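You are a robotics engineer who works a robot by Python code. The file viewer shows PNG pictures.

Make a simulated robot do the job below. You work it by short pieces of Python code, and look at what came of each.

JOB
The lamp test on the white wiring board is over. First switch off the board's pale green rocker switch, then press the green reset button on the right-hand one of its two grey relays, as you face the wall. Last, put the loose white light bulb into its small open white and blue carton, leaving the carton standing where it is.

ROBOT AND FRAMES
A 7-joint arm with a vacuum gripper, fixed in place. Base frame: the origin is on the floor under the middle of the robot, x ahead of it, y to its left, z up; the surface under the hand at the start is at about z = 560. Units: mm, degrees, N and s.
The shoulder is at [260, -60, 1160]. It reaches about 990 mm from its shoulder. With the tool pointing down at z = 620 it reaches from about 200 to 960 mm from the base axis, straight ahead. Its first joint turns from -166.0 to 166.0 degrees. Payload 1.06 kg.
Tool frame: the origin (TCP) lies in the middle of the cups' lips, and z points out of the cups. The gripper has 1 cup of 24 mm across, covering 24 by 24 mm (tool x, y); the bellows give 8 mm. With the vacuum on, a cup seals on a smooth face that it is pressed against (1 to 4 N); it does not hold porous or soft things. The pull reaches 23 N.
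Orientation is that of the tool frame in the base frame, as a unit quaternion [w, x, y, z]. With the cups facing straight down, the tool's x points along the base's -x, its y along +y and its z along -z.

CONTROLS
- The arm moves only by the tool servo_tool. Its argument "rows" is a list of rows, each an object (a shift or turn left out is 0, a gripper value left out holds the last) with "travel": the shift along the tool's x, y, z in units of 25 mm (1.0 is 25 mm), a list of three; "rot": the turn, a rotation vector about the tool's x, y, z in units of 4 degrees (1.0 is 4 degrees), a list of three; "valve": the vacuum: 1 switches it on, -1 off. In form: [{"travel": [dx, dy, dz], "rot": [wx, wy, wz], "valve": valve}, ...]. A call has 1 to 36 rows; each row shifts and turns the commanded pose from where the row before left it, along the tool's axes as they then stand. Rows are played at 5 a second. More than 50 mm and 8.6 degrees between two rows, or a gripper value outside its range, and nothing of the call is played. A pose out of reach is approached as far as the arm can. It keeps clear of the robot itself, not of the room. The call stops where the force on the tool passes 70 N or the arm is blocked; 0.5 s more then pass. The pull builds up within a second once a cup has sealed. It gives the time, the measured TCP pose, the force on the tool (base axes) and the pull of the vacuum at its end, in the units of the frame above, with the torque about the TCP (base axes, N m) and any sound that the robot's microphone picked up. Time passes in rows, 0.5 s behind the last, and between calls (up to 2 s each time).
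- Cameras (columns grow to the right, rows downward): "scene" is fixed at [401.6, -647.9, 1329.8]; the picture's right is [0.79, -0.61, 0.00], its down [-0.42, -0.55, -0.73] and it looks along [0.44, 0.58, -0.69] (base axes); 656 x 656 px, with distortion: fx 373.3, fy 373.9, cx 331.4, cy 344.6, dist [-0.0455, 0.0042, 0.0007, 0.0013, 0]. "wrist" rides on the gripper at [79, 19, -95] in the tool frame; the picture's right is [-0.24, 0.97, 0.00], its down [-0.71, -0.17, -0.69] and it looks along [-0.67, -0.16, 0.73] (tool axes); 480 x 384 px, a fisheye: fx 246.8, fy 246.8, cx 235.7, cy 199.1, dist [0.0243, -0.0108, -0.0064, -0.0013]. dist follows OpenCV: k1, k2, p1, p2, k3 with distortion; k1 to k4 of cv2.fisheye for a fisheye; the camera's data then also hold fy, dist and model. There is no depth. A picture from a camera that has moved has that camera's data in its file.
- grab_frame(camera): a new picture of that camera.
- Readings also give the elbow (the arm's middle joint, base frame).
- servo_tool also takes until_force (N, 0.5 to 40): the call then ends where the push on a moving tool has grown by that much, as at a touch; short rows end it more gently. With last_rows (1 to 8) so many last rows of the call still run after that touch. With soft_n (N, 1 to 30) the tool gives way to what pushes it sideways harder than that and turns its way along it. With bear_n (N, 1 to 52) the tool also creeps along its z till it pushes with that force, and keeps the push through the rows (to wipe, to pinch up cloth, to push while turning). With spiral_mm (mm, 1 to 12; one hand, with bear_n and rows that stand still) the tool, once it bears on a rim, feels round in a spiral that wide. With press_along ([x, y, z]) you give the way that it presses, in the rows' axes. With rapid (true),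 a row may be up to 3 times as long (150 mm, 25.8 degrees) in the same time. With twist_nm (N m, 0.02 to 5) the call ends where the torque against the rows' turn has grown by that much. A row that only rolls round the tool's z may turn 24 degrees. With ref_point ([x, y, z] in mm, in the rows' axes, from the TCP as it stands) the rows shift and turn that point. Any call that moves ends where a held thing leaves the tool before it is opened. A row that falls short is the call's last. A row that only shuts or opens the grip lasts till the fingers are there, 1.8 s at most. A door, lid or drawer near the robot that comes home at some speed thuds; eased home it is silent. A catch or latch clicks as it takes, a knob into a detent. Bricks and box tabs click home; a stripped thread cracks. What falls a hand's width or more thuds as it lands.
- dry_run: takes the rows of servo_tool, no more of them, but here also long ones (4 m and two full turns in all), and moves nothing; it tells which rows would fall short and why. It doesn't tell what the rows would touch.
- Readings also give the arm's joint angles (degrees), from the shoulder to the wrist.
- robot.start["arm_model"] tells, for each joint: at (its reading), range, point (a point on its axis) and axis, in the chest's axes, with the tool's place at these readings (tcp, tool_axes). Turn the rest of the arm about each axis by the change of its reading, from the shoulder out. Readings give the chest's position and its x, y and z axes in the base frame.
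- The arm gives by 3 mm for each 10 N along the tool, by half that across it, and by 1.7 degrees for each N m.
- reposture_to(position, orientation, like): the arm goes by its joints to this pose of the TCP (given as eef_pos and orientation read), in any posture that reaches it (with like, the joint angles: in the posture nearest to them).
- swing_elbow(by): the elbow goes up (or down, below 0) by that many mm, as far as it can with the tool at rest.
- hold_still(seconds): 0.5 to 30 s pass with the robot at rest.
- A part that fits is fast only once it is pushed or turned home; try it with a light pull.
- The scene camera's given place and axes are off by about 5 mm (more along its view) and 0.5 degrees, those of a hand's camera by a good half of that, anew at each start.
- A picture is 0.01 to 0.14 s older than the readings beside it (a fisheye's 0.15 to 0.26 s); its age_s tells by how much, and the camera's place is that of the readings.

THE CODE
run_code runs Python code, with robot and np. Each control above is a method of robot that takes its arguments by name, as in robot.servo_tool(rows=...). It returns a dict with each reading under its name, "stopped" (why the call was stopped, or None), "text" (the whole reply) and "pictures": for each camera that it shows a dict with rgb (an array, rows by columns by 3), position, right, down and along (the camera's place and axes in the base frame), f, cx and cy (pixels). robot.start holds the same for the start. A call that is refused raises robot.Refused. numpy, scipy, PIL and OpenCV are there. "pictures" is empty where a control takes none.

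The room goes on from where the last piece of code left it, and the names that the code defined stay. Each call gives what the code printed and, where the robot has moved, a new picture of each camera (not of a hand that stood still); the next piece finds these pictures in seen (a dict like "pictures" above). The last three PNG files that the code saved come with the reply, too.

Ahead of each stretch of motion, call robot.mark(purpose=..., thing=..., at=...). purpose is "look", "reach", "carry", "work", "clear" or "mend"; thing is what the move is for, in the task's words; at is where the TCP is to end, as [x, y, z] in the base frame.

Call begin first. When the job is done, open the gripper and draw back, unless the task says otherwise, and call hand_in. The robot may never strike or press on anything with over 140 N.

Request:
begin()

```text
The code runs in /workdir/runs/start0.
time_s: 0.0
eef_pos: [708.1, -36.4, 953.2]
orientation: [-0.001, 0.0, 1.0, 0.0]
wrist_force: [0.1, -0.7, -1.0]
moment: [-0.02, -0.02, 0.03]
pull: 0.0
joint angles: [-12.3, 34.8, -0.7, 123.0, 1.1, 22.2, 10.8]
elbow: [522.3, -3.6, 1474.2]
chest position: [260.6, -0.3, 1159.1]
chest axes: [[1.0, -0.0002, -0.0012], [0.0002, 1.0, 0.0001], [0.0012, -0.0001, 1.0]]
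at 0 s; pictures: scene, wrist
```

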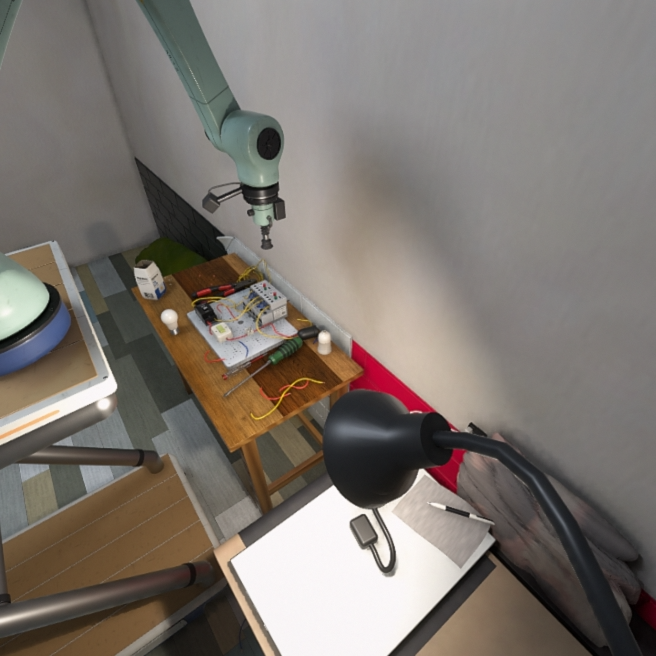

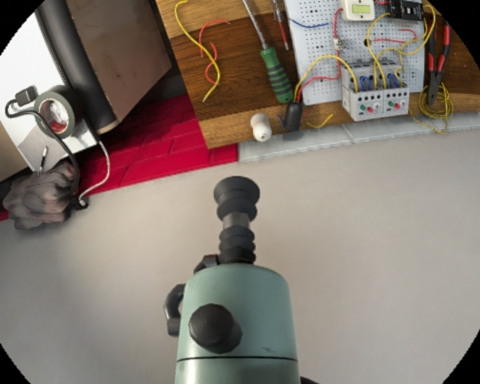

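```python
import cv2, json
from PIL import Image
s=robot.start
print(s.keys())
for k,v in s.items():
    if k not in('pictures',): print(k,v)
for c,p in s['pictures'].items():
    print(c,{k:v for k,v in p.items() if k!='rgb'})
def crop(p,box,sc,name):
    im=Image.fromarray(p['rgb'] if isinstance(p,dict) else p).crop(box)
    im=im.resize((int(im.width*sc),int(im.height*sc)),Image.BICUBIC); im.save(name)
crop(s['pictures']['scene'],(120,230,380,460),4,'a.png')
crop(s['pictures']['wrist'],(240,0,480,160),4,'b.png')
```

```text
dict_keys(['stopped', 'text', 'time_s', 'eef_pos', 'orientation', 'wrist_force', 'moment', 'pull', 'joint angles', 'elbow', 'chest position', 'chest axes', 'pictures', 'arm_model'])
stopped None
text time_s: 0.0
eef_pos: [708.1, -36.4, 953.2]
orientation: [-0.001, 0.0, 1.0, 0.0]
wrist_force: [0.1, -0.7, -1.0]
moment: [-0.02, -0.02, 0.03]
pull: 0.0
joint angles: [-12.3, 34.8, -0.7, 123.0, 1.1, 22.2, 10.8]
elbow: [522.3, -3.6, 1474.2]
chest position: [260.6, -0.3, 1159.1]
chest axes: [[1.0, -0.0002, -0.0012], [0.0002, 1.0, 0.0001], [0.0012, -0.0001, 1.0]]
time_s 0.0
eef_pos [708.1, -36.4, 953.2]
orientation [-0.001, 0.0, 1.0, 0.0]
wrist_force [0.1, -0.7, -1.0]
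moment [-0.02, -0.02, 0.03]
pull 0.0
joint angles [-12.3, 34.8, -0.7, 123.0, 1.1, 22.2, 10.8]
elbow [522.3, -3.6, 1474.2]
chest position [260.6, -0.3, 1159.1]
chest axes [[1.0, -0.0002, -0.0012], [0.0002, 1.0, 0.0001], [0.0012, -0.0001, 1.0]]
arm_model {'at': [-12.35, 34.8, -0.71, 123.02, 1.07, 22.18, 10.79], 'range': [[-164.0, 164.0], [-84.0, 118.0], [-147.0, 147.0], [2.0, 147.0], [-164.0, 164.0], [-115.0, 115.0], [-172.0, 172.0]], 'point': [[-1.2, -59.9, -149.4], [-1.3, -59.9, 0.6], [67.7, -44.8, 102.6], [260.6, -3.0, 317.8], [340.0, 12.9, 224.2], [445.5, -36.4, -6.5], [445.6, -36.5, -76.5]], 'axis': [[0.0012, -0.0001, -1.0], [-0.2139, 0.9769, -0.0003], [0.5565, 0.1221, 0.8218], [-0.2039, 0.979, -0.0074], [0.372, 0.0705, -0.9256], [-0.1869, 0.9824, -0.0003], [0.0011, -0.0001, -1.0]], 'slides': [False, False, False, False, False, False, False], 'tcp': [445.7, -36.5, -204.5], 'tool_axes': [[-1.0, 0.0002, -0.0011], [0.0002, 1.0, -0.0001], [0.0011, -0.0001, -1.0]]}
scene {'position': array([ 401.6, -647.9, 1329.8]), 'right': array([ 0.7947, -0.607 ,  0.    ]), 'down': array([-0.4171, -0.5462, -0.7264]), 'along': array([ 0.4409,  0.5773, -0.6872]), 'f': 373.3, 'cx': 331.4, 'cy': 344.6, 'fy': 373.9, 'dist': array([-0.0455,  0.0042,  0.0007,  0.0013,  0.    ]), 'model': 'radial', 'age_s': 0.028}
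wrist {'position': array([ 629.6,  -19.3, 1048.6]), 'right': array([2.358e-01, 9.718e-01, 8.000e-04]), 'down': array([ 0.7089, -0.1726,  0.6839]), 'along': array([ 0.6647, -0.1606, -0.7296]), 'f': 246.8, 'cx': 235.7, 'cy': 199.1, 'fy': 246.8, 'dist': array([ 0.0243, -0.0108, -0.0064, -0.0013]), 'model': 'fisheye', 'age_s': 0.215}
at 0 s; pictures: a.png, b.png
```

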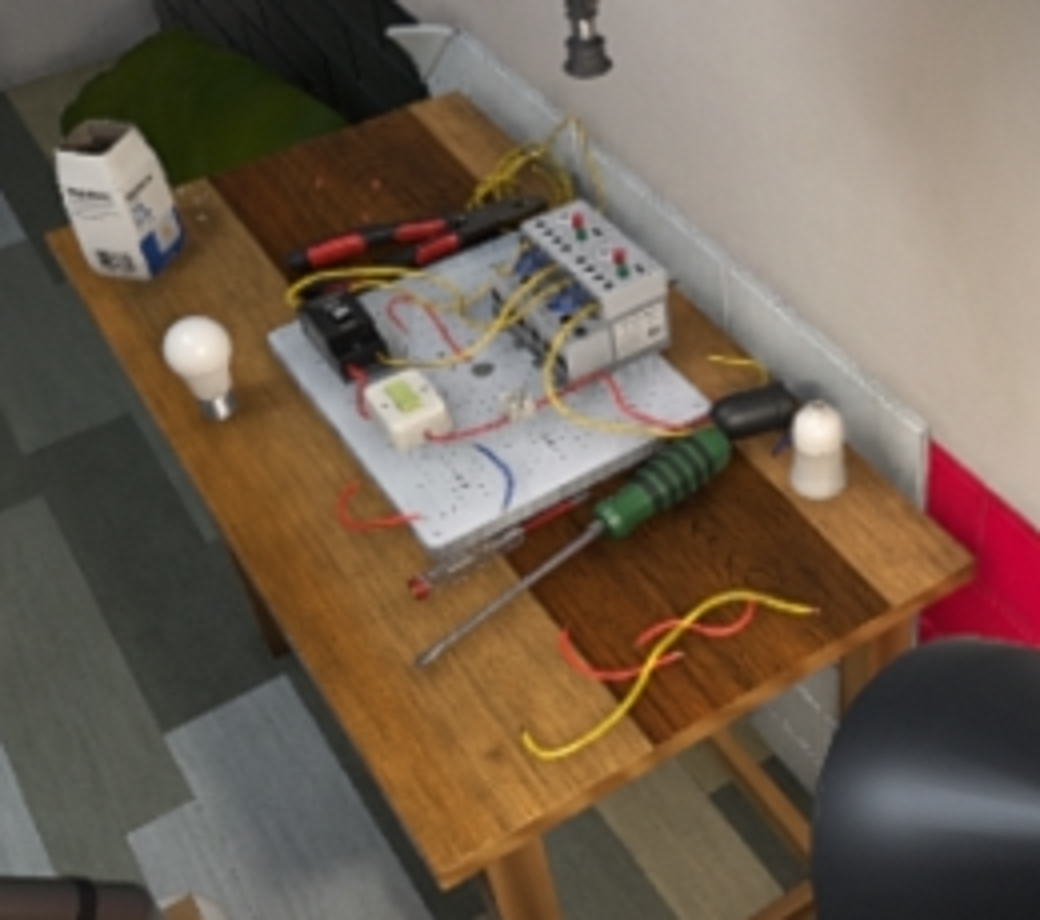

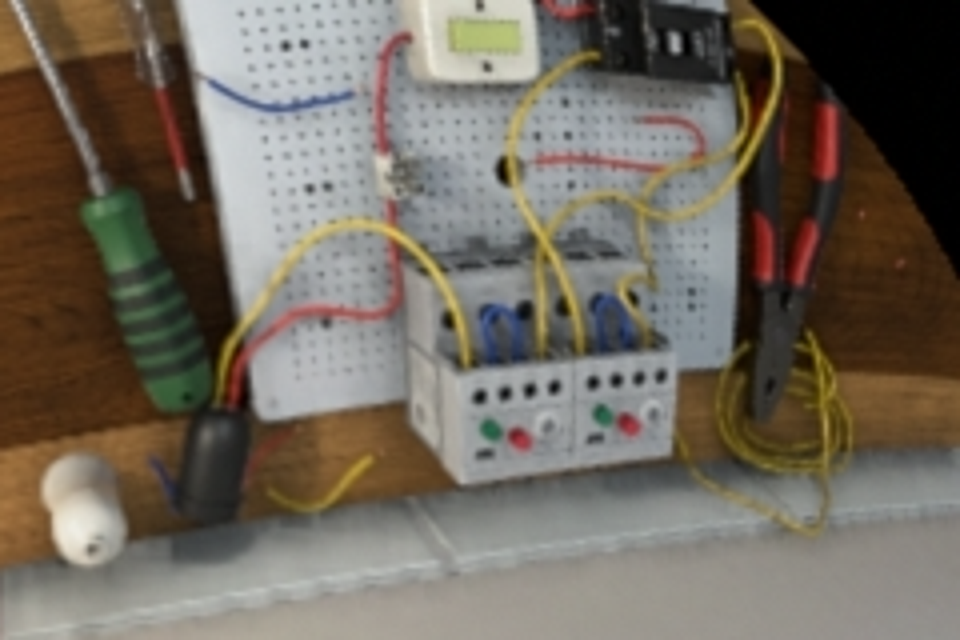

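```python
from scipy.spatial.transform import Rotation as Rot
def KD(p):
    return np.array([[p['f'],0,p['cx']],[0,p['fy'],p['cy']],[0,0,1.]]),np.array(p['dist'],float)
def RC(p): return np.array([p['right'],p['down'],p['along']],float)
def ray(p,uv):
    K,D=KD(p); a=np.array([[uv]],float)
    n=(cv2.fisheye.undistortPoints(a,K,D) if p['model']=='fisheye' else cv2.undistortPoints(a,K,D))[0,0]
    d=RC(p).T@np.array([n[0],n[1],1]); return np.array(p['position'],float),d/np.linalg.norm(d)
def proj(p,X):
    K,D=KD(p); X=np.atleast_2d(np.array(X,float)); c=(X-p['position'])@RC(p).T
    f=cv2.fisheye.projectPoints if p['model']=='fisheye' else cv2.projectPoints
    return f(c.reshape(-1,1,3),np.zeros(3),np.zeros(3),K,D)[0].reshape(-1,2)
def onz(p,uv,z):
    o,d=ray(p,uv); return o+d*(z-o[2])/d[2]
def tri(*obs):
    A=np.zeros((3,3));b=np.zeros(3);rs=[ray(p,uv) for p,uv in obs]
    for o,d in rs:
        M=np.eye(3)-np.outer(d,d);A+=M;b+=M@o
    X=np.linalg.solve(A,b)
    return X.round(1),[round(float(np.linalg.norm(np.cross(X-o,d))),1) for o,d in rs]
def cp(box,sc,u,v): return (box[0]+(u+.5)/sc-.5, box[1]+(v+.5)/sc-.5)
np.set_printoptions(suppress=True,precision=2)
S0=s['pictures']['scene'];W0=s['pictures']['wrist']
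def avg(cam,n=6):
    ps=[robot.grab_frame(camera=cam)['pictures'][cam] for i in range(n)]
    p=dict(ps[-1]); p['rgb']=np.mean([q['rgb'].astype(float) for q in ps],0).round().astype(np.uint8); return p
S0=avg('scene');W0=avg('wrist')
a=lambda u,v:(S0,cp((120,230),4,u,v)); b=lambda u,v:(W0,cp((240,0),4,u,v))
print('rocker',tri(a(404,396),b(485,36)))
print('green R',tri(a(622,268),b(491,430)))
print('red R',tri(a(620,254),b(521,440)))
print('green L',tri(a(581,231),b(603,415)))
print('red L',tri(a(578,218),b(630,426)))
print('holder',tri(a(820,404),b(94,547)))
print('board corner',tri(a(716,408),b(258,420)))
print('screwdr',tri(a(600,525),b(100,195)))
print('table corner',tri(a(973,560),(W0,(208,148))))
for z in (560,575,590,620,640): print(z,'bulb',onz(*a(198,348),z),onz(*a(220,410),z),'carton',onz(*a(148,279),z))
print('tcp',proj(S0,s['eef_pos']),cp((120,230),4,588,68),proj(W0,s['eef_pos']))
crop(S0,(125,250,205,345),10,'a.png')
crop(S0,(185,270,305,370),8,'b.png')
crop(W0,(325,0,425,130),8,'c.png')
```

```text
rocker (array([643.7, 190.5, 624.4]), [4.2, 4.2])
green R (array([807. , 152.9, 686.6]), [0.2, 0.2])
red R (array([813.2, 166.8, 688. ]), [0.8, 0.8])
green L (array([803.2, 205. , 691.9]), [0.5, 0.5])
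red L (array([808.5, 218.4, 694. ]), [0.5, 0.5])
holder (array([854.5, -21.7, 650.1]), [2.0, 2.0])
board corner (array([827.3,  69.9, 598.3]), [0.3, 0.3])
screwdr (array([700.7,  15.1, 600.6]), [4.0, 4.0])
table corner (array([ 893.5, -146.4,  576.2]), [0.2, 0.2])
560 bulb [551.72 430.2  560.  ] [538.62 343.28 560.  ] carton [549.82 551.73 560.  ]
575 bulb [548.79 409.2  575.  ] [535.95 323.97 575.  ] carton [546.93 528.36 575.  ]
590 bulb [545.87 388.19 590.  ] [533.28 304.65 590.  ] carton [544.04 504.98 590.  ]
620 bulb [540.02 346.17 620.  ] [527.94 266.03 620.  ] carton [538.27 458.23 620.  ]
640 bulb [536.12 318.16 640.  ] [524.38 240.27 640.  ] carton [534.42 427.06 640.  ]
tcp [[267.99 250.85]] (266.625, 246.625) [[239.3  185.95]]
at 0 s; pictures: a.png, b.png, c.png
```

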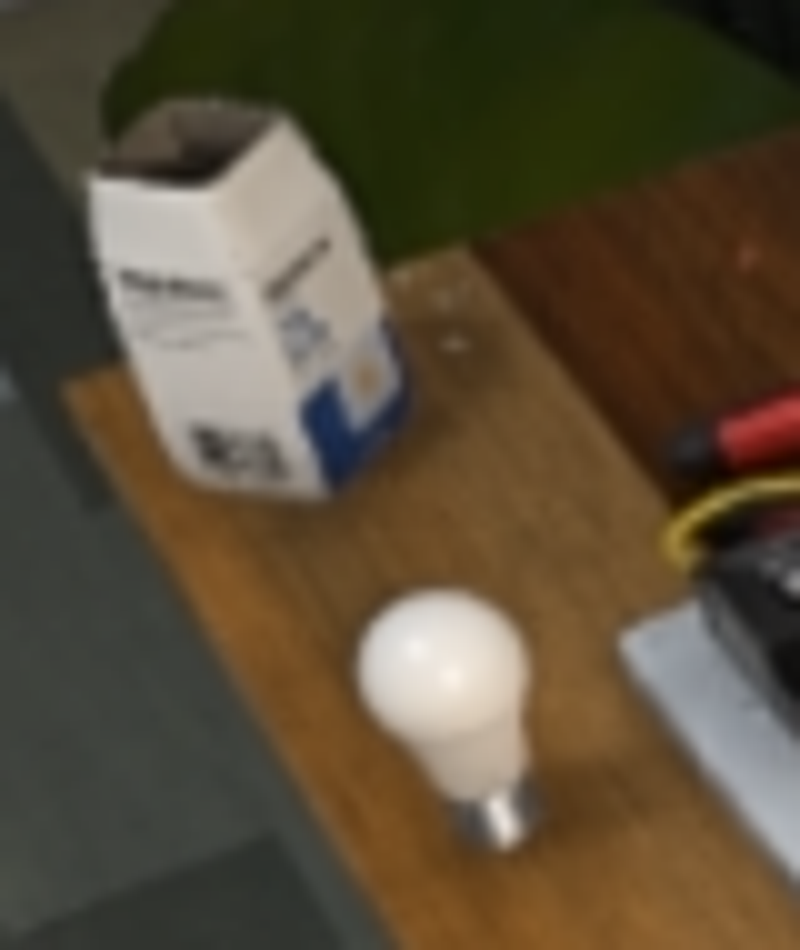

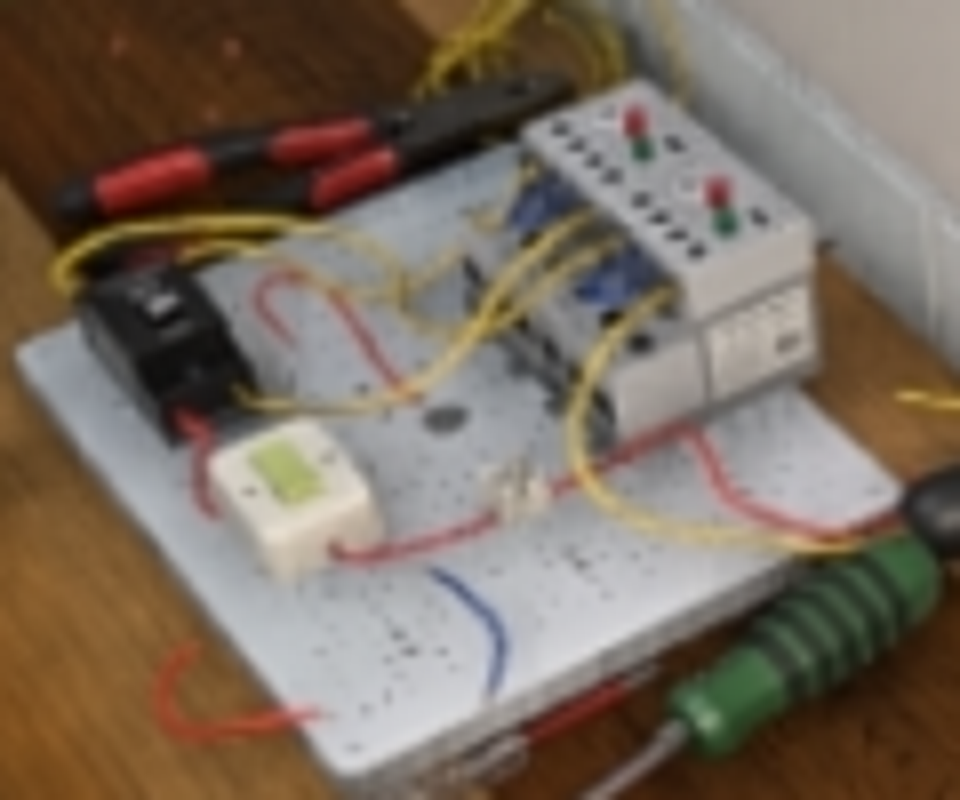

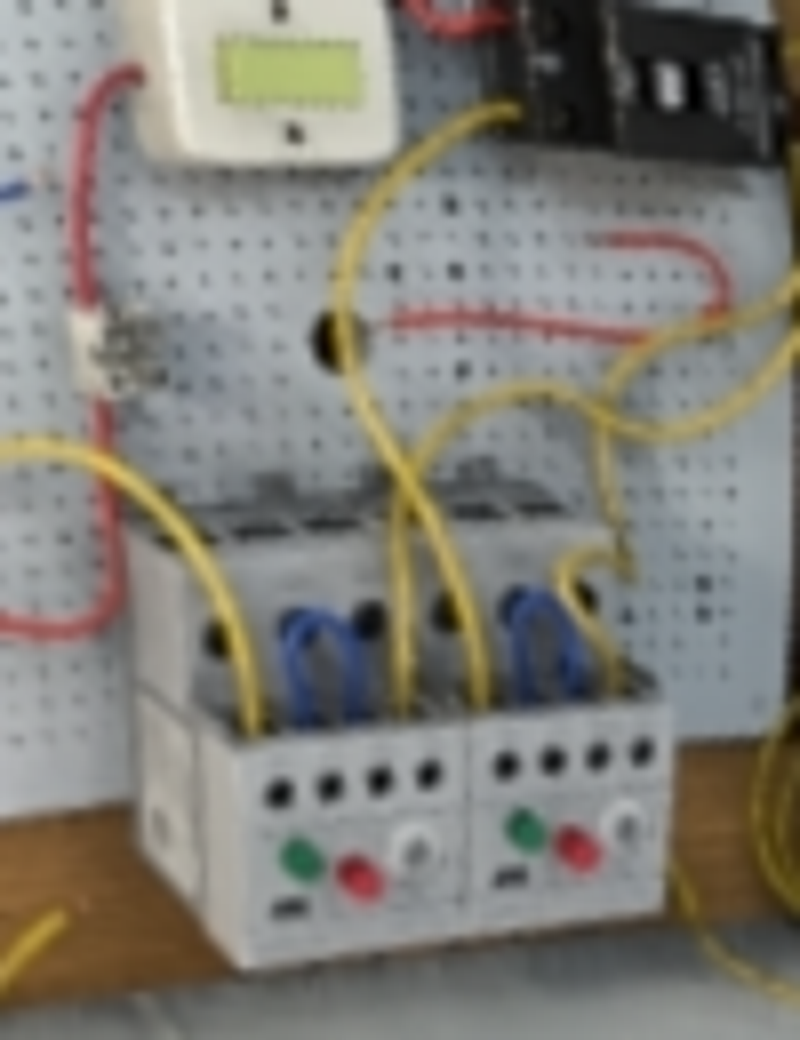

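```python
def Rq(q): return Rot.from_quat([q[1],q[2],q[3],q[0]]).as_matrix()
def qR(R):
    q=Rot.from_matrix(R).as_quat(); return [q[3],q[0],q[1],q[2]]
last=s
def pose(r=None):
    r=r or last; return np.array(r['eef_pos'],float),Rq(r['orientation'])
def rows_from(poses,p,R,valve=None):
    rows=[]
    for p2,R2 in poses:
        row={'travel':(R.T@(np.array(p2)-p)/25).tolist(),'rot':(Rot.from_matrix(R.T@R2).as_rotvec(degrees=True)/4).tolist()}
        if valve is not None: row['valve']=valve
        rows.append(row); p,R=np.array(p2,float),R2
    return rows
def line(p,R,p2,R2,step=30,deg=6,ease=True):
    p2=np.array(p2,float); rv=Rot.from_matrix(R.T@R2).as_rotvec()
    n=max(np.linalg.norm(p2-p)/step,np.degrees(np.linalg.norm(rv))/deg)
    n=max(1,int(np.ceil(n*(1.5 if ease else 1))))
    out=[]
    for i in range(1,n+1):
        t=i/n
        if ease: t=t*t*(3-2*t)
        out.append((p+(p2-p)*t,R@Rot.from_rotvec(rv*t).as_matrix()))
    return out
def play(rows,**kw):
    global last
    last=robot.servo_tool(rows=rows,**kw); print(last['text']); return last
def go(p2,R2=None,step=35,deg=7,ease=True,valve=None,**kw):
    p,R=pose(); R2=R if R2 is None else R2
    return play(rows_from(line(p,R,p2,R2,step,deg,ease),p,R,valve),**kw)
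RD=np.diag([-1.,1,-1])
def Rz(d): return Rot.from_euler('z',d,degrees=True).as_matrix()
c=lambda u,v:(W0,cp((325,0),8,u,v))
for uv in [(220,37),(360,40),(363,102),(222,104)]: print(onz(*c(*uv),620))
robot.mark(purpose='reach',thing='pale green rocker switch',at=[641,190,690])
go([641,190,690],RD@np.eye(3))
W1=avg('wrist');S1=avg('scene')
crop(W1,(0,0,480,384),2.5,'a.png')
```

```text
[639.53 175.   620.  ]
[639.62 209.05 620.  ]
[654.2  207.97 620.  ]
[654.86 173.37 620.  ]
time_s: 4.2
eef_pos: [640.8, 191.0, 691.2]
orientation: [-0.001, 0.0, 1.0, 0.0]
wrist_force: [-0.5, -0.1, 0.6]
moment: [0.01, 0.02, 0.02]
pull: 0.0
joint angles: [-42.4, 71.4, -0.7, 105.5, 12.1, 3.2, 30.1]
elbow: [559.4, 212.2, 1252.7]
joints allow a turn about the tool's z of: [190.0, -310.0]
chest position: [261.3, 1.0, 1159.0]
chest axes: [[1.0, 0.0, -0.0011], [0.0, 1.0, -0.0005], [0.0011, 0.0005, 1.0]]
at 4 s; pictures: scene, wrist, a.png
```

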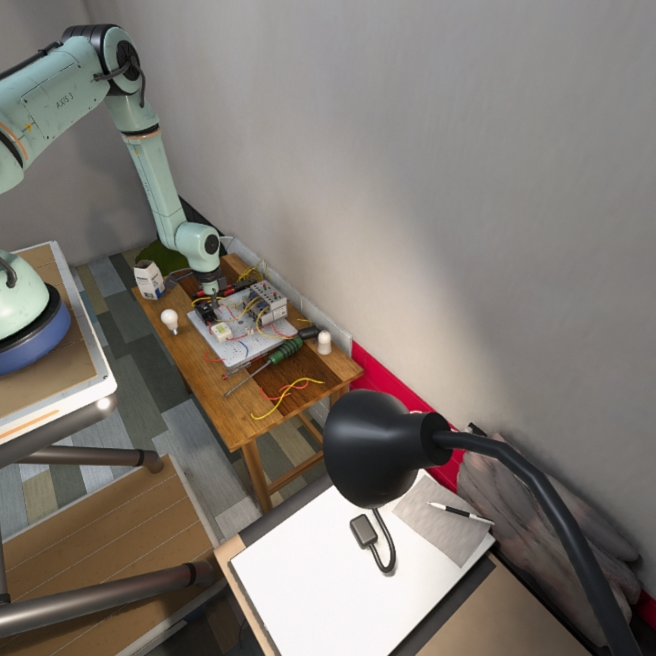

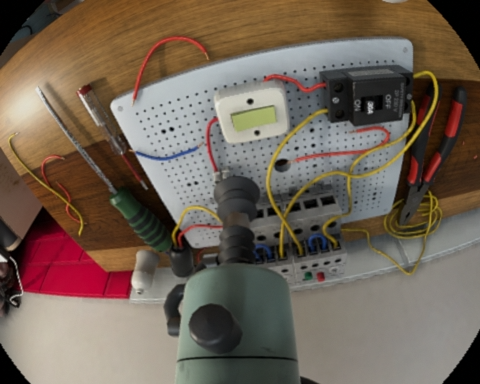

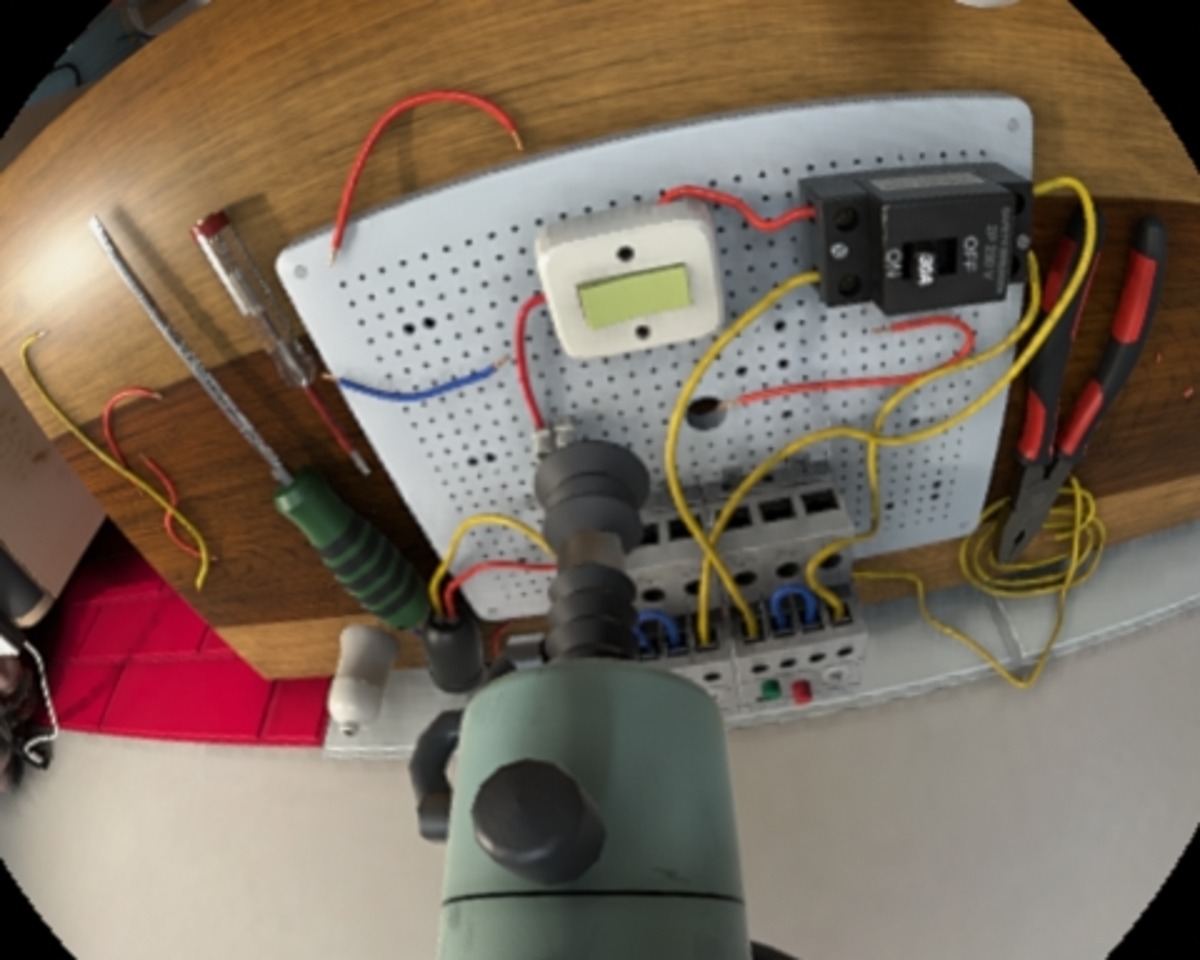

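```python
W1=avg('wrist',12)
crop(W1,(210,75,295,150),12,'a.png')
crop(W0,(338,0,380,26),24,'b.png')
crop(S0,(207,318,237,346),32,'c.png')
print({k:v for k,v in W1.items() if k!='rgb'})
```

```text
{'position': array([562.1, 210.4, 786.5]), 'right': array([0.23, 0.97, 0.  ]), 'down': array([ 0.71, -0.17,  0.68]), 'along': array([ 0.67, -0.16, -0.73]), 'f': 246.8, 'cx': 235.7, 'cy': 199.1, 'fy': 246.8, 'dist': array([ 0.02, -0.01, -0.01, -0.  ]), 'model': 'fisheye', 'age_s': 0.215}
at 4 s; pictures: a.png, b.png, c.png
```

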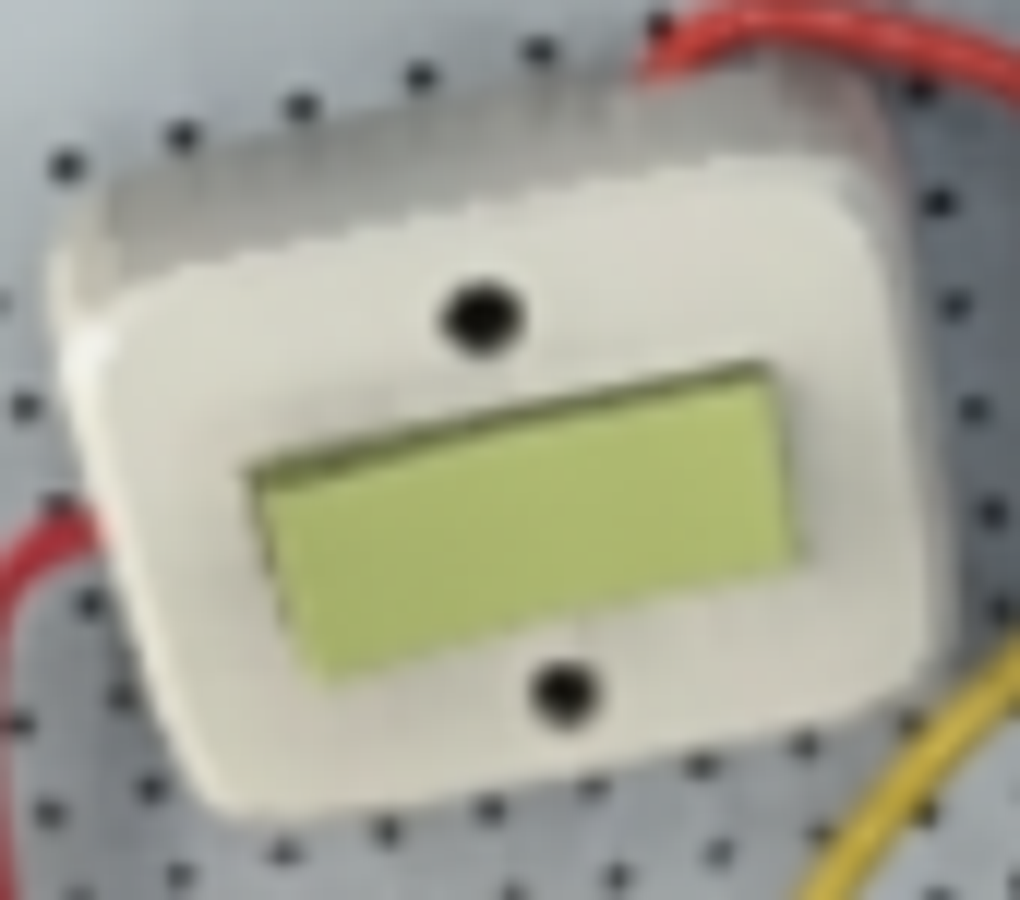

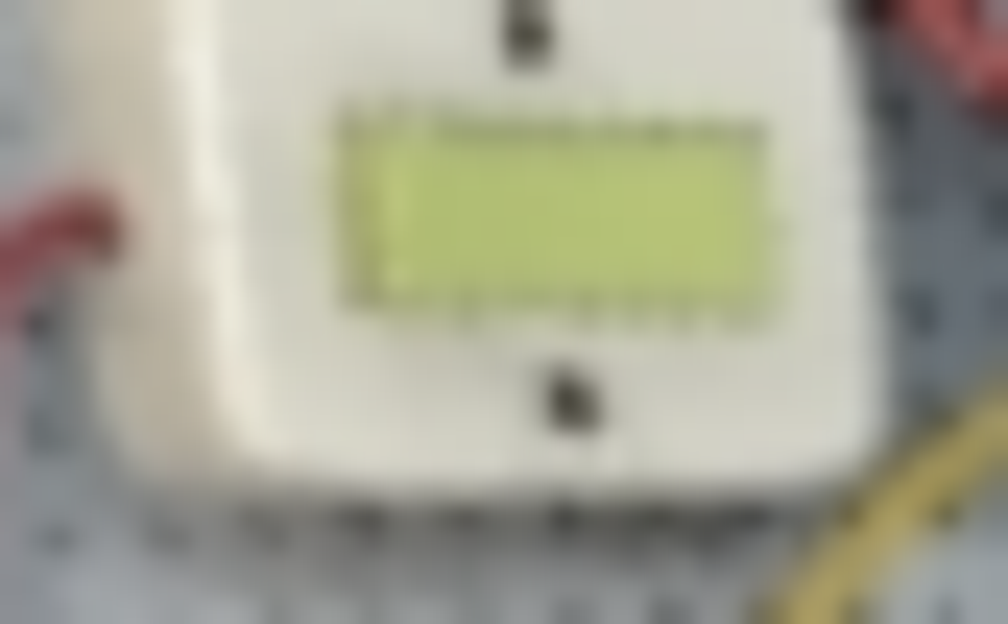

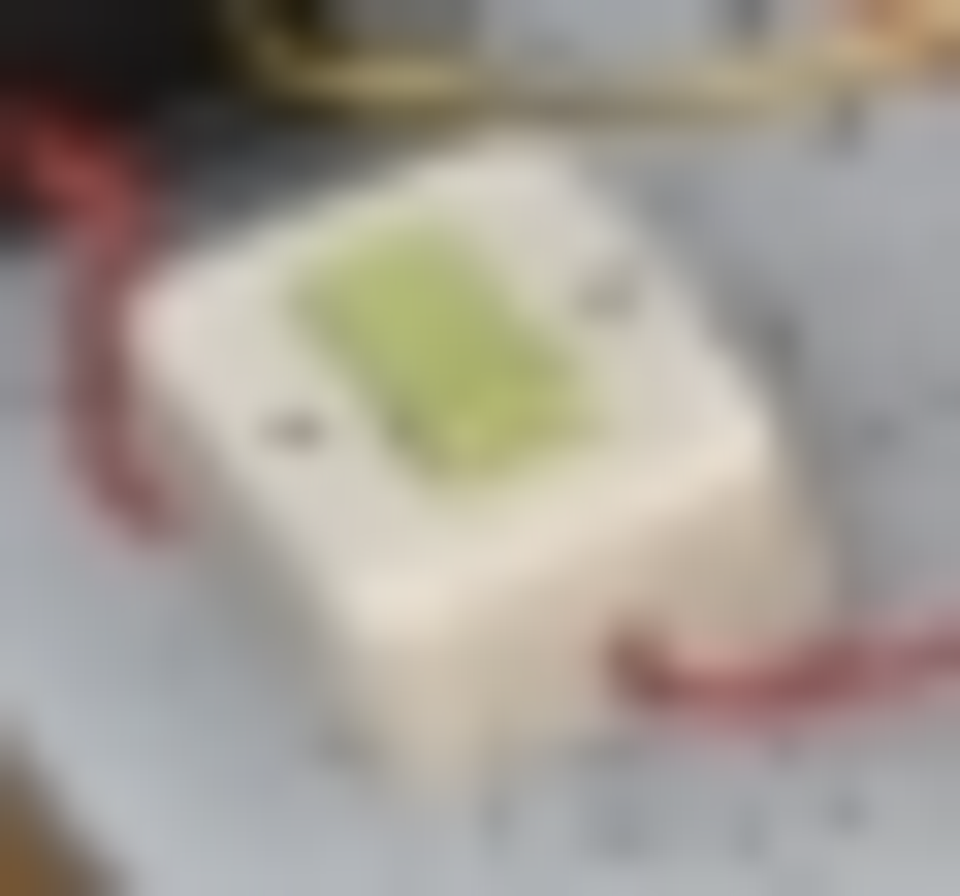

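```python
w1=lambda u,v:(W1,cp((210,75),12,u,v)); w0=lambda u,v:(W0,cp((338,0),24,u,v)); s0=lambda u,v:(S0,cp((207,318),32,u,v))
print('screw1',tri(w1(483,318),w0(527,32)),tri(w1(483,318),w0(527,32),s0(297,430)))
print('screw2',tri(w1(565,693),w0(570,402)),tri(w1(565,693),w0(570,402),s0(607,293)))
print('c -x +y',tri(w1(770,385),w0(765,135)))
print('c +x +y',tri(w1(797,562),w0(778,315)))
print('c -x -y',tri(w1(268,495),w0(380,115)))
print('c +x -y',tri(w1(325,688),w0(392,305)))
f1=lambda u,v:(W1,cp((0,0),2.5,u,v))
print('green L',tri(f1(771,690),c(526,832)))
print('red L',tri(f1(802,695),c(582,852)))
print('hole',tri(f1(706,412),c(338,343)))
print('dots',tri(f1(409,329),b(287,45)),tri(f1(474,462),b(310,188)))
print('corner scr',tri(f1(492,611),b(272,403)))
print('table corner',tri(f1(268,678),(W0,(208,148))))
```

```text
screw1 (array([634.3, 204.1, 592.7]), [1.0, 1.0]) (array([630.2, 202.6, 609.3]), [2.8, 7.3, 5.2])
screw2 (array([664.5, 204. , 592.4]), [0.9, 0.9]) (array([659.9, 202.6, 608.7]), [3.7, 7.2, 5.4])
c -x +y (array([642.1, 222.3, 595.7]), [1.0, 1.0])
c +x +y (array([656.9, 222.3, 594. ]), [0.7, 0.7])
c -x -y (array([641. , 187.5, 599.4]), [1.0, 1.0])
c +x -y (array([656.7, 187.4, 598.2]), [1.5, 1.5])
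green L (array([824.1, 232.7, 649.8]), [1.2, 1.2])
red L (array([828.9, 247.4, 653. ]), [0.9, 0.9])
hole (array([720.9, 222.8, 569.6]), [1.1, 1.1])
dots (array([651.1, 114.9, 571.7]), [0.9, 0.9]) (array([722.3, 116.3, 571.3]), [1.4, 1.4])
corner scr (array([831.9,  84.8, 571. ]), [1.6, 1.6])
table corner (array([ 907.3, -151. ,  555.4]), [2.2, 2.2])
at 4 s; pictures: none, as the robot has not moved
```

```python
from PIL import ImageDraw
def over(p,box,sc,name,curves=(),pts=()):
    im=Image.fromarray(p['rgb']).crop(box); im=im.resize((int(im.width*sc),int(im.height*sc)),Image.BICUBIC)
    d=ImageDraw.Draw(im); cols=['red','cyan','yellow','lime','magenta','orange']
    T=lambda X:[((u-box[0]+.5)*sc-.5,(v-box[1]+.5)*sc-.5) for u,v in proj(p,X)]
    for i,C in enumerate(curves): d.line(T(C),fill=cols[i%6],width=1)
    for i,P in enumerate(pts):
        u,v=T(P)[0]; d.ellipse([u-3,v-3,u+3,v+3],outline=cols[i%6])
    im.save(name)
def circ(c,R,r,n=60):
    t=np.linspace(0,2*np.pi,n); return np.array(c)+r*(np.outer(np.cos(t),R[:,0])+np.outer(np.sin(t),R[:,1]))
p,R=pose()
P1=(p,R);P0=pose(s)
over(W1,(200,165,280,275),9,'a.png',[circ(p,R,12),circ(p-R[:,2]*3,R,12)],[p])
over(W0,(200,165,280,275),9,'b.png',[circ(P0[0],P0[1],12),circ(P0[0]-P0[1][:,2]*3,R,12)],[P0[0]])
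over(S0,(235,190,295,260),14,'c.png',[circ(P0[0],P0[1],12),[P0[0],P0[0]+[0,0,120]]],[P0[0]])
```

```text
at 4 s; pictures: a.png, b.png, c.png
```

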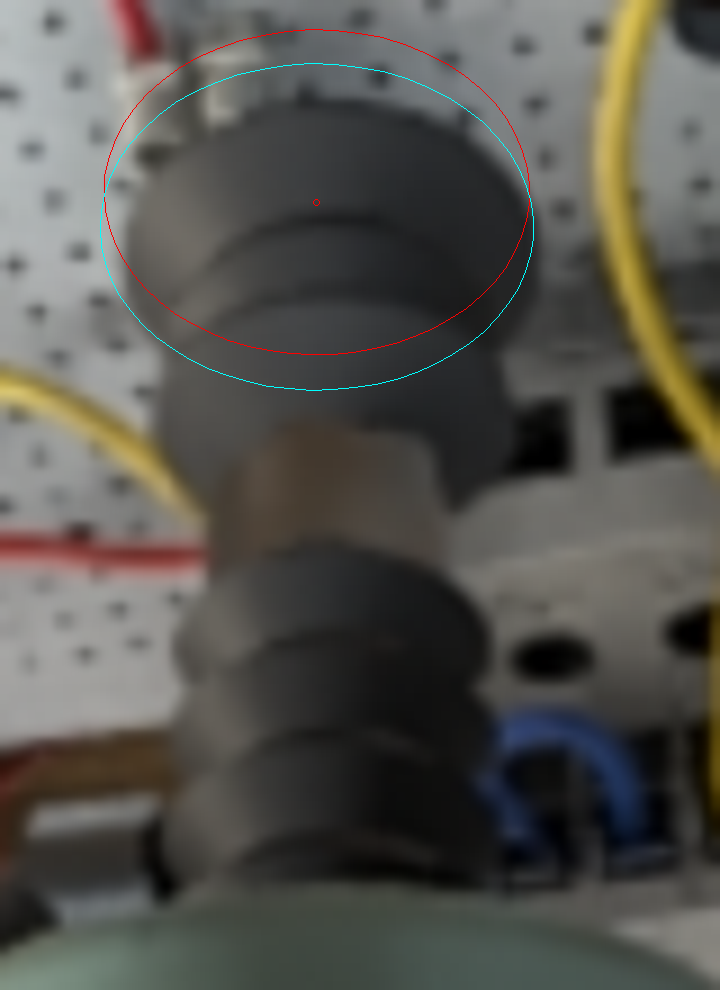

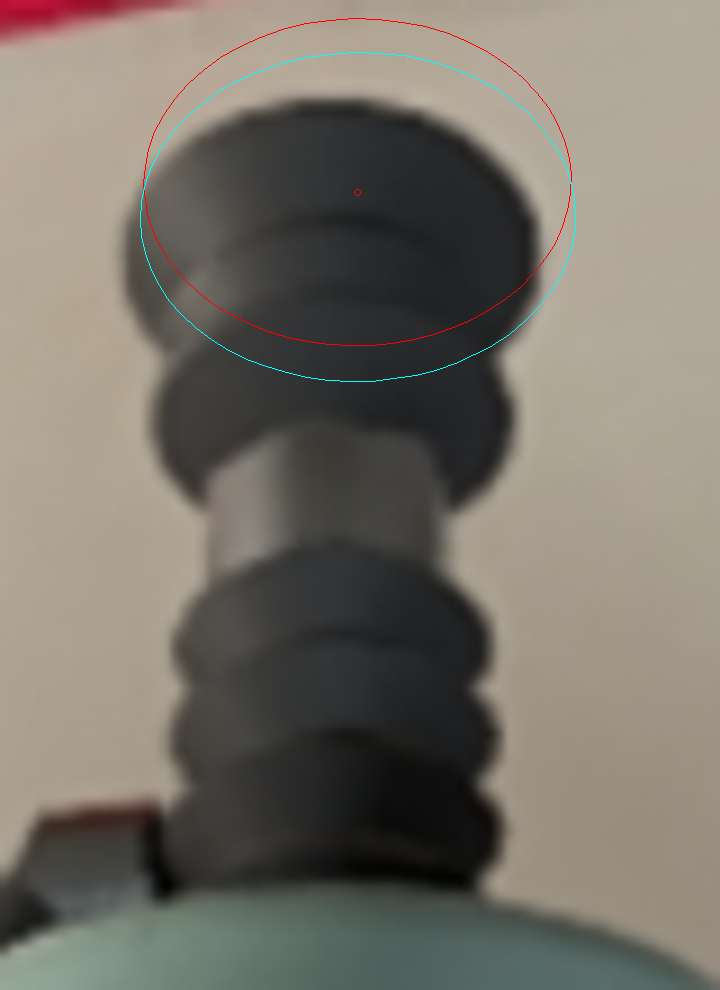

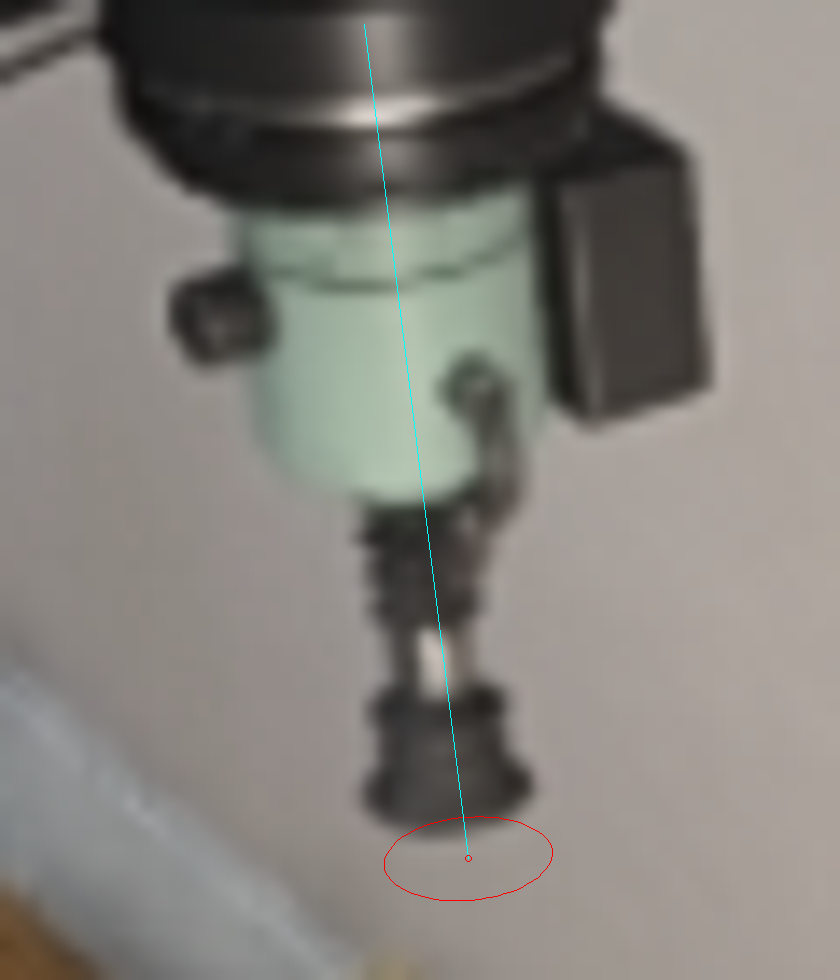

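```python
robot.mark(purpose='reach',thing='pale green rocker switch',at=[647,188,610])
go([647,188,610],RD,step=30)
W2=avg('wrist',6);P2=pose()
crop(W2,(140,90,340,260),5,'a.png')
print(W2['position'])
```

```text
time_s: 5.6
eef_pos: [647.9, 186.0, 610.6]
orientation: [-0.002, 0.0, 1.0, 0.0]
wrist_force: [0.1, 0.0, 0.6]
moment: [0.01, 0.01, 0.02]
pull: 0.0
joint angles: [-41.2, 82.6, -0.3, 95.6, 10.9, 1.9, 30.3]
elbow: [572.6, 213.4, 1175.2]
joints allow a turn about the tool's z of: [190.0, -310.0]
chest position: [261.3, 1.0, 1159.0]
chest axes: [[1.0, 0.0, -0.0012], [0.0, 1.0, -0.0005], [0.0012, 0.0005, 1.0]]
[567.6 204.5 704.7]
at 6 s; pictures: scene, wrist, a.png
```

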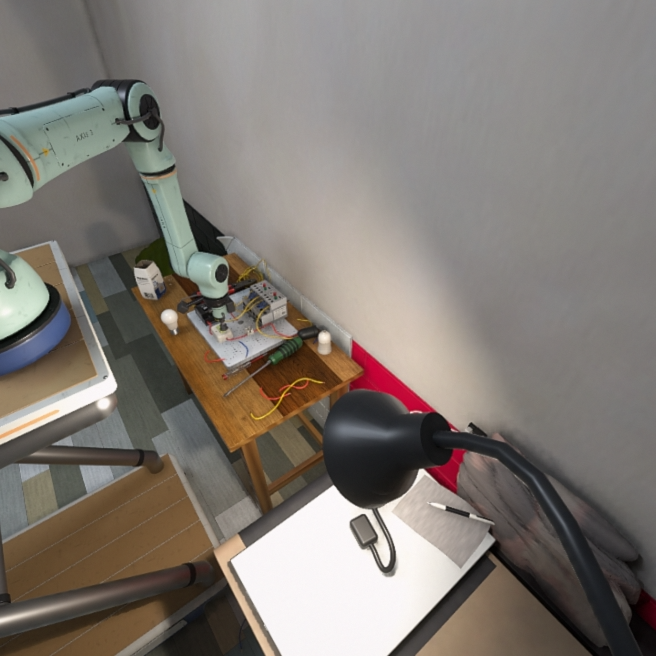

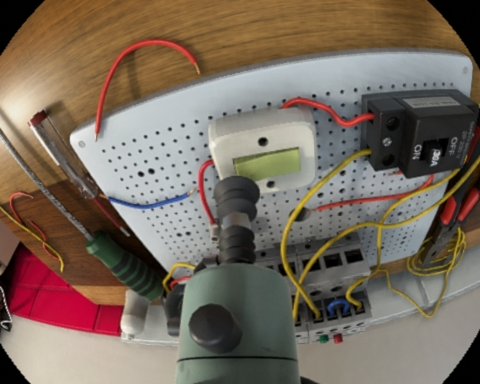

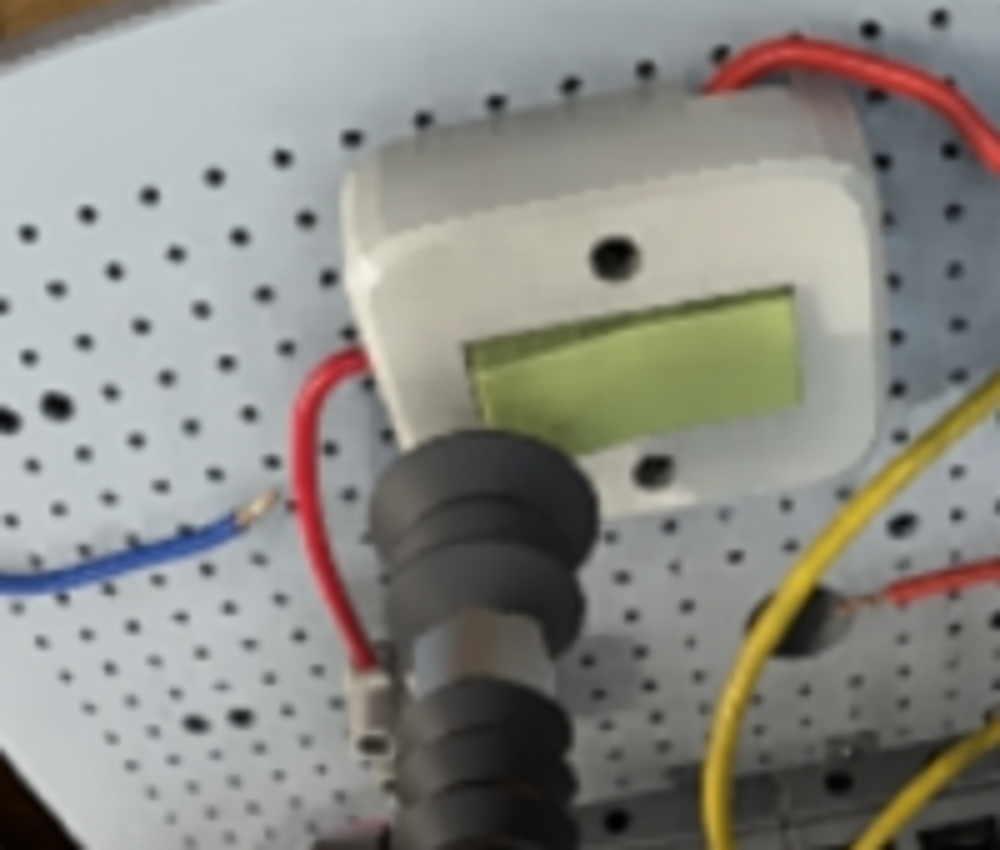

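```python
robot.mark(purpose='work',thing='pale green rocker switch',at=[647,188,592])
rows=[{'travel':[0,0.4/25,4/25]}]*2+[{'travel':[0,0,2/25]}]*10
r=play(rows,until_force=6)
W3=avg('wrist',4);P3=pose()
crop(W3,(140,90,340,260),5,'a.png')
print(W3['position'])
```

```text
time_s: 8.2
eef_pos: [646.0, 186.2, 592.2]
orientation: [-0.001, 0.0, 1.0, 0.0]
wrist_force: [-0.8, -2.9, 3.8]
moment: [0.07, 0.0, -0.01]
pull: 0.1
joint angles: [-41.1, 85.0, -0.2, 93.4, 10.7, 1.7, 30.3]
elbow: [573.6, 213.4, 1156.4]
joints allow a turn about the tool's z of: [190.0, -310.0]
chest position: [261.2, 0.8, 1159.0]
chest axes: [[1.0, 0.0, -0.0011], [0.0, 1.0, -0.0004], [0.0011, 0.0004, 1.0]]
heard: click
stopped in row 10: the force on the tool changed by as much as was asked; the commanded pose now lies on the row's line, as far along as the tool got
[568.6 205.  687.5]
at 8 s; pictures: scene, wrist, a.png
```

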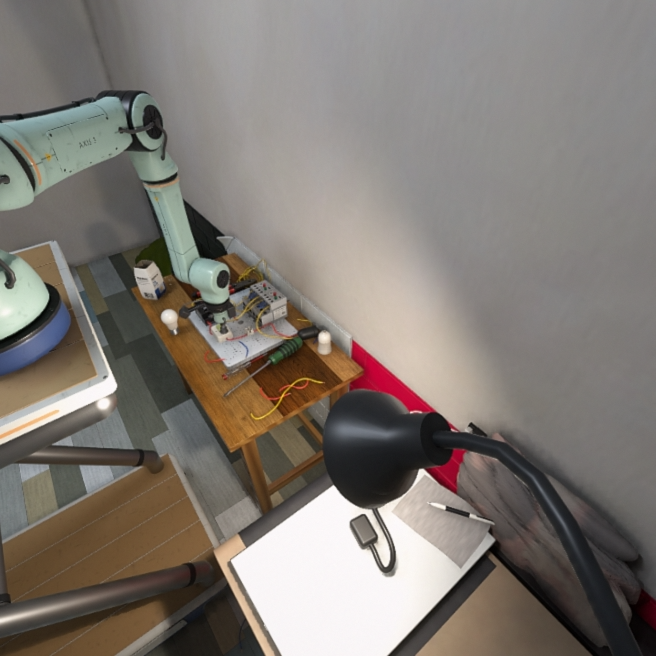

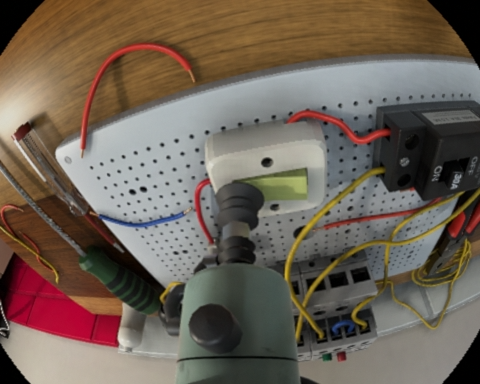

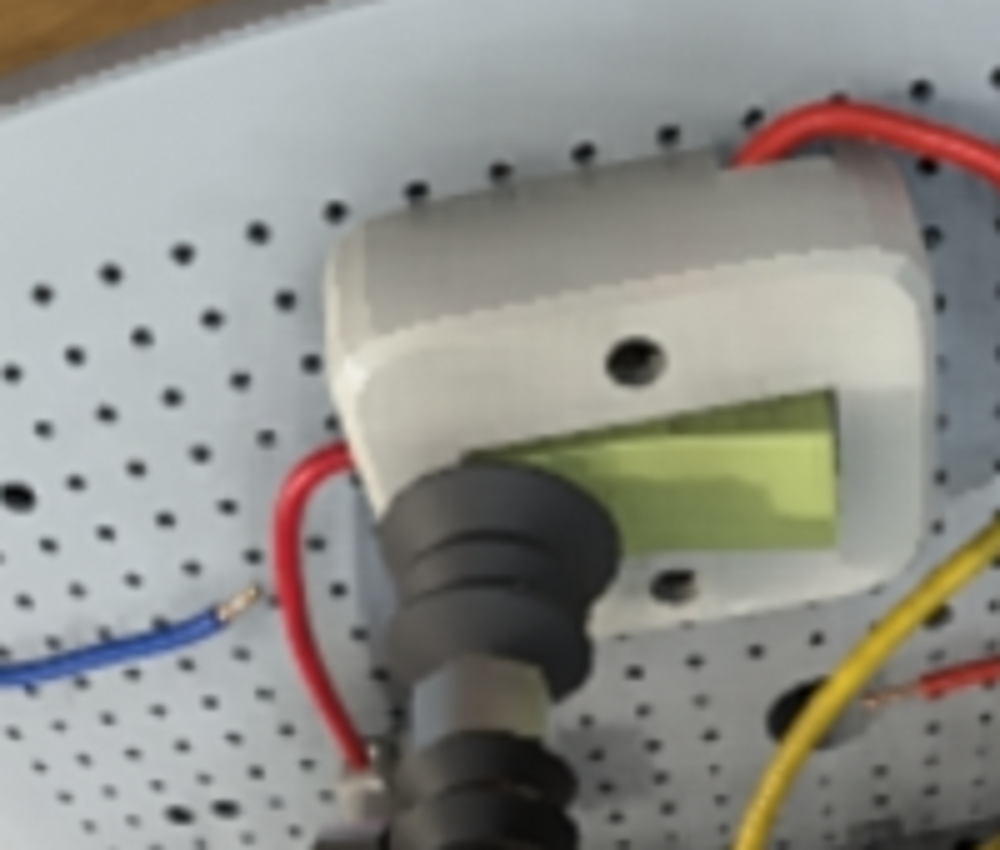

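```python
from scipy.interpolate import CubicSpline, PchipInterpolator
from scipy.spatial.transform import Slerp
g=onz(*c(303,864),650); rr=onz(*c(366,884),653); print(g,rr)
def bez(ctrl,Rs,step=35,deg=7,rt=(0,1),n=None):
    from math import comb
    ctrl=np.array(ctrl,float);m=len(ctrl)-1;t=np.linspace(0,1,400)
    C=sum(np.outer(comb(m,i)*t**i*(1-t)**(m-i),ctrl[i]) for i in range(m+1))
    L=np.r_[0,np.cumsum(np.linalg.norm(np.diff(C,axis=0),axis=1))]
    rv=Rot.from_matrix(Rs[0].T@Rs[1]).as_rotvec()
    if n is None: n=int(np.ceil(1.5*max(L[-1]/step,np.degrees(np.linalg.norm(rv))/deg/(rt[1]-rt[0]))))
    ss=lambda x:(lambda x:x*x*(3-2*x))(min(1,max(0,x)))
    return [(np.array([np.interp(ss(i/n)*L[-1],L,C[:,k]) for k in range(3)]),Rs[0]@Rot.from_rotvec(rv*ss((i/n-rt[0])/(rt[1]-rt[0]))).as_matrix()) for i in range(1,n+1)]
p=np.array([647,186.5,592.2]);tgt=np.array([g[0]-4,g[1]-5,685])
ps=bez([p,p+[0,0,110],p+[40,0,130],tgt+[-40,0,25],tgt],[RD,RD])
for q,_ in ps: print(q)
robot.mark(purpose='reach',thing='green reset button of the right-hand relay',at=tgt.tolist())
play(rows_from(ps,p,RD))
W4=avg('wrist',8);P4=pose();S4=avg('scene')
crop(W4,(170,90,350,230),6,'a.png');print(W4['position'])
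crop(S4,(200,240,310,350),9,'b.png')
```

```text
[825.66 170.48 650.  ] [831.15 185.81 653.  ]
[647.03 186.5  597.28]
[647.51 186.49 611.33]
[649.66 186.41 632.44]
[656.05 185.99 658.23]
[671.35 184.5  683.98]
[697.82 181.15 701.08]
[728.87 176.68 706.72]
[758.67 172.25 705.22]
[784.52 168.67 700.06]
[804.56 166.41 693.46]
[817.27 165.56 687.56]
[821.66 165.48 685.  ]
time_s: 11.0
eef_pos: [821.7, 165.2, 684.0]
orientation: [-0.002, 0.0, 1.0, 0.0]
wrist_force: [-0.4, -0.6, 0.5]
moment: [0.0, 0.02, -0.03]
pull: 0.1
joint angles: [-29.1, 79.0, -1.1, 76.3, 2.7, 24.8, 26.4]
elbow: [620.1, 140.3, 1199.5]
joints allow a turn about the tool's z of: [180.0, -250.0]
chest position: [261.5, 0.8, 1158.9]
chest axes: [[1.0, 0.0, -0.0013], [0.0, 1.0, -0.0004], [0.0013, 0.0004, 1.0]]
[743.3 185.6 779.7]
at 11 s; pictures: scene, wrist, a.png, b.png
```

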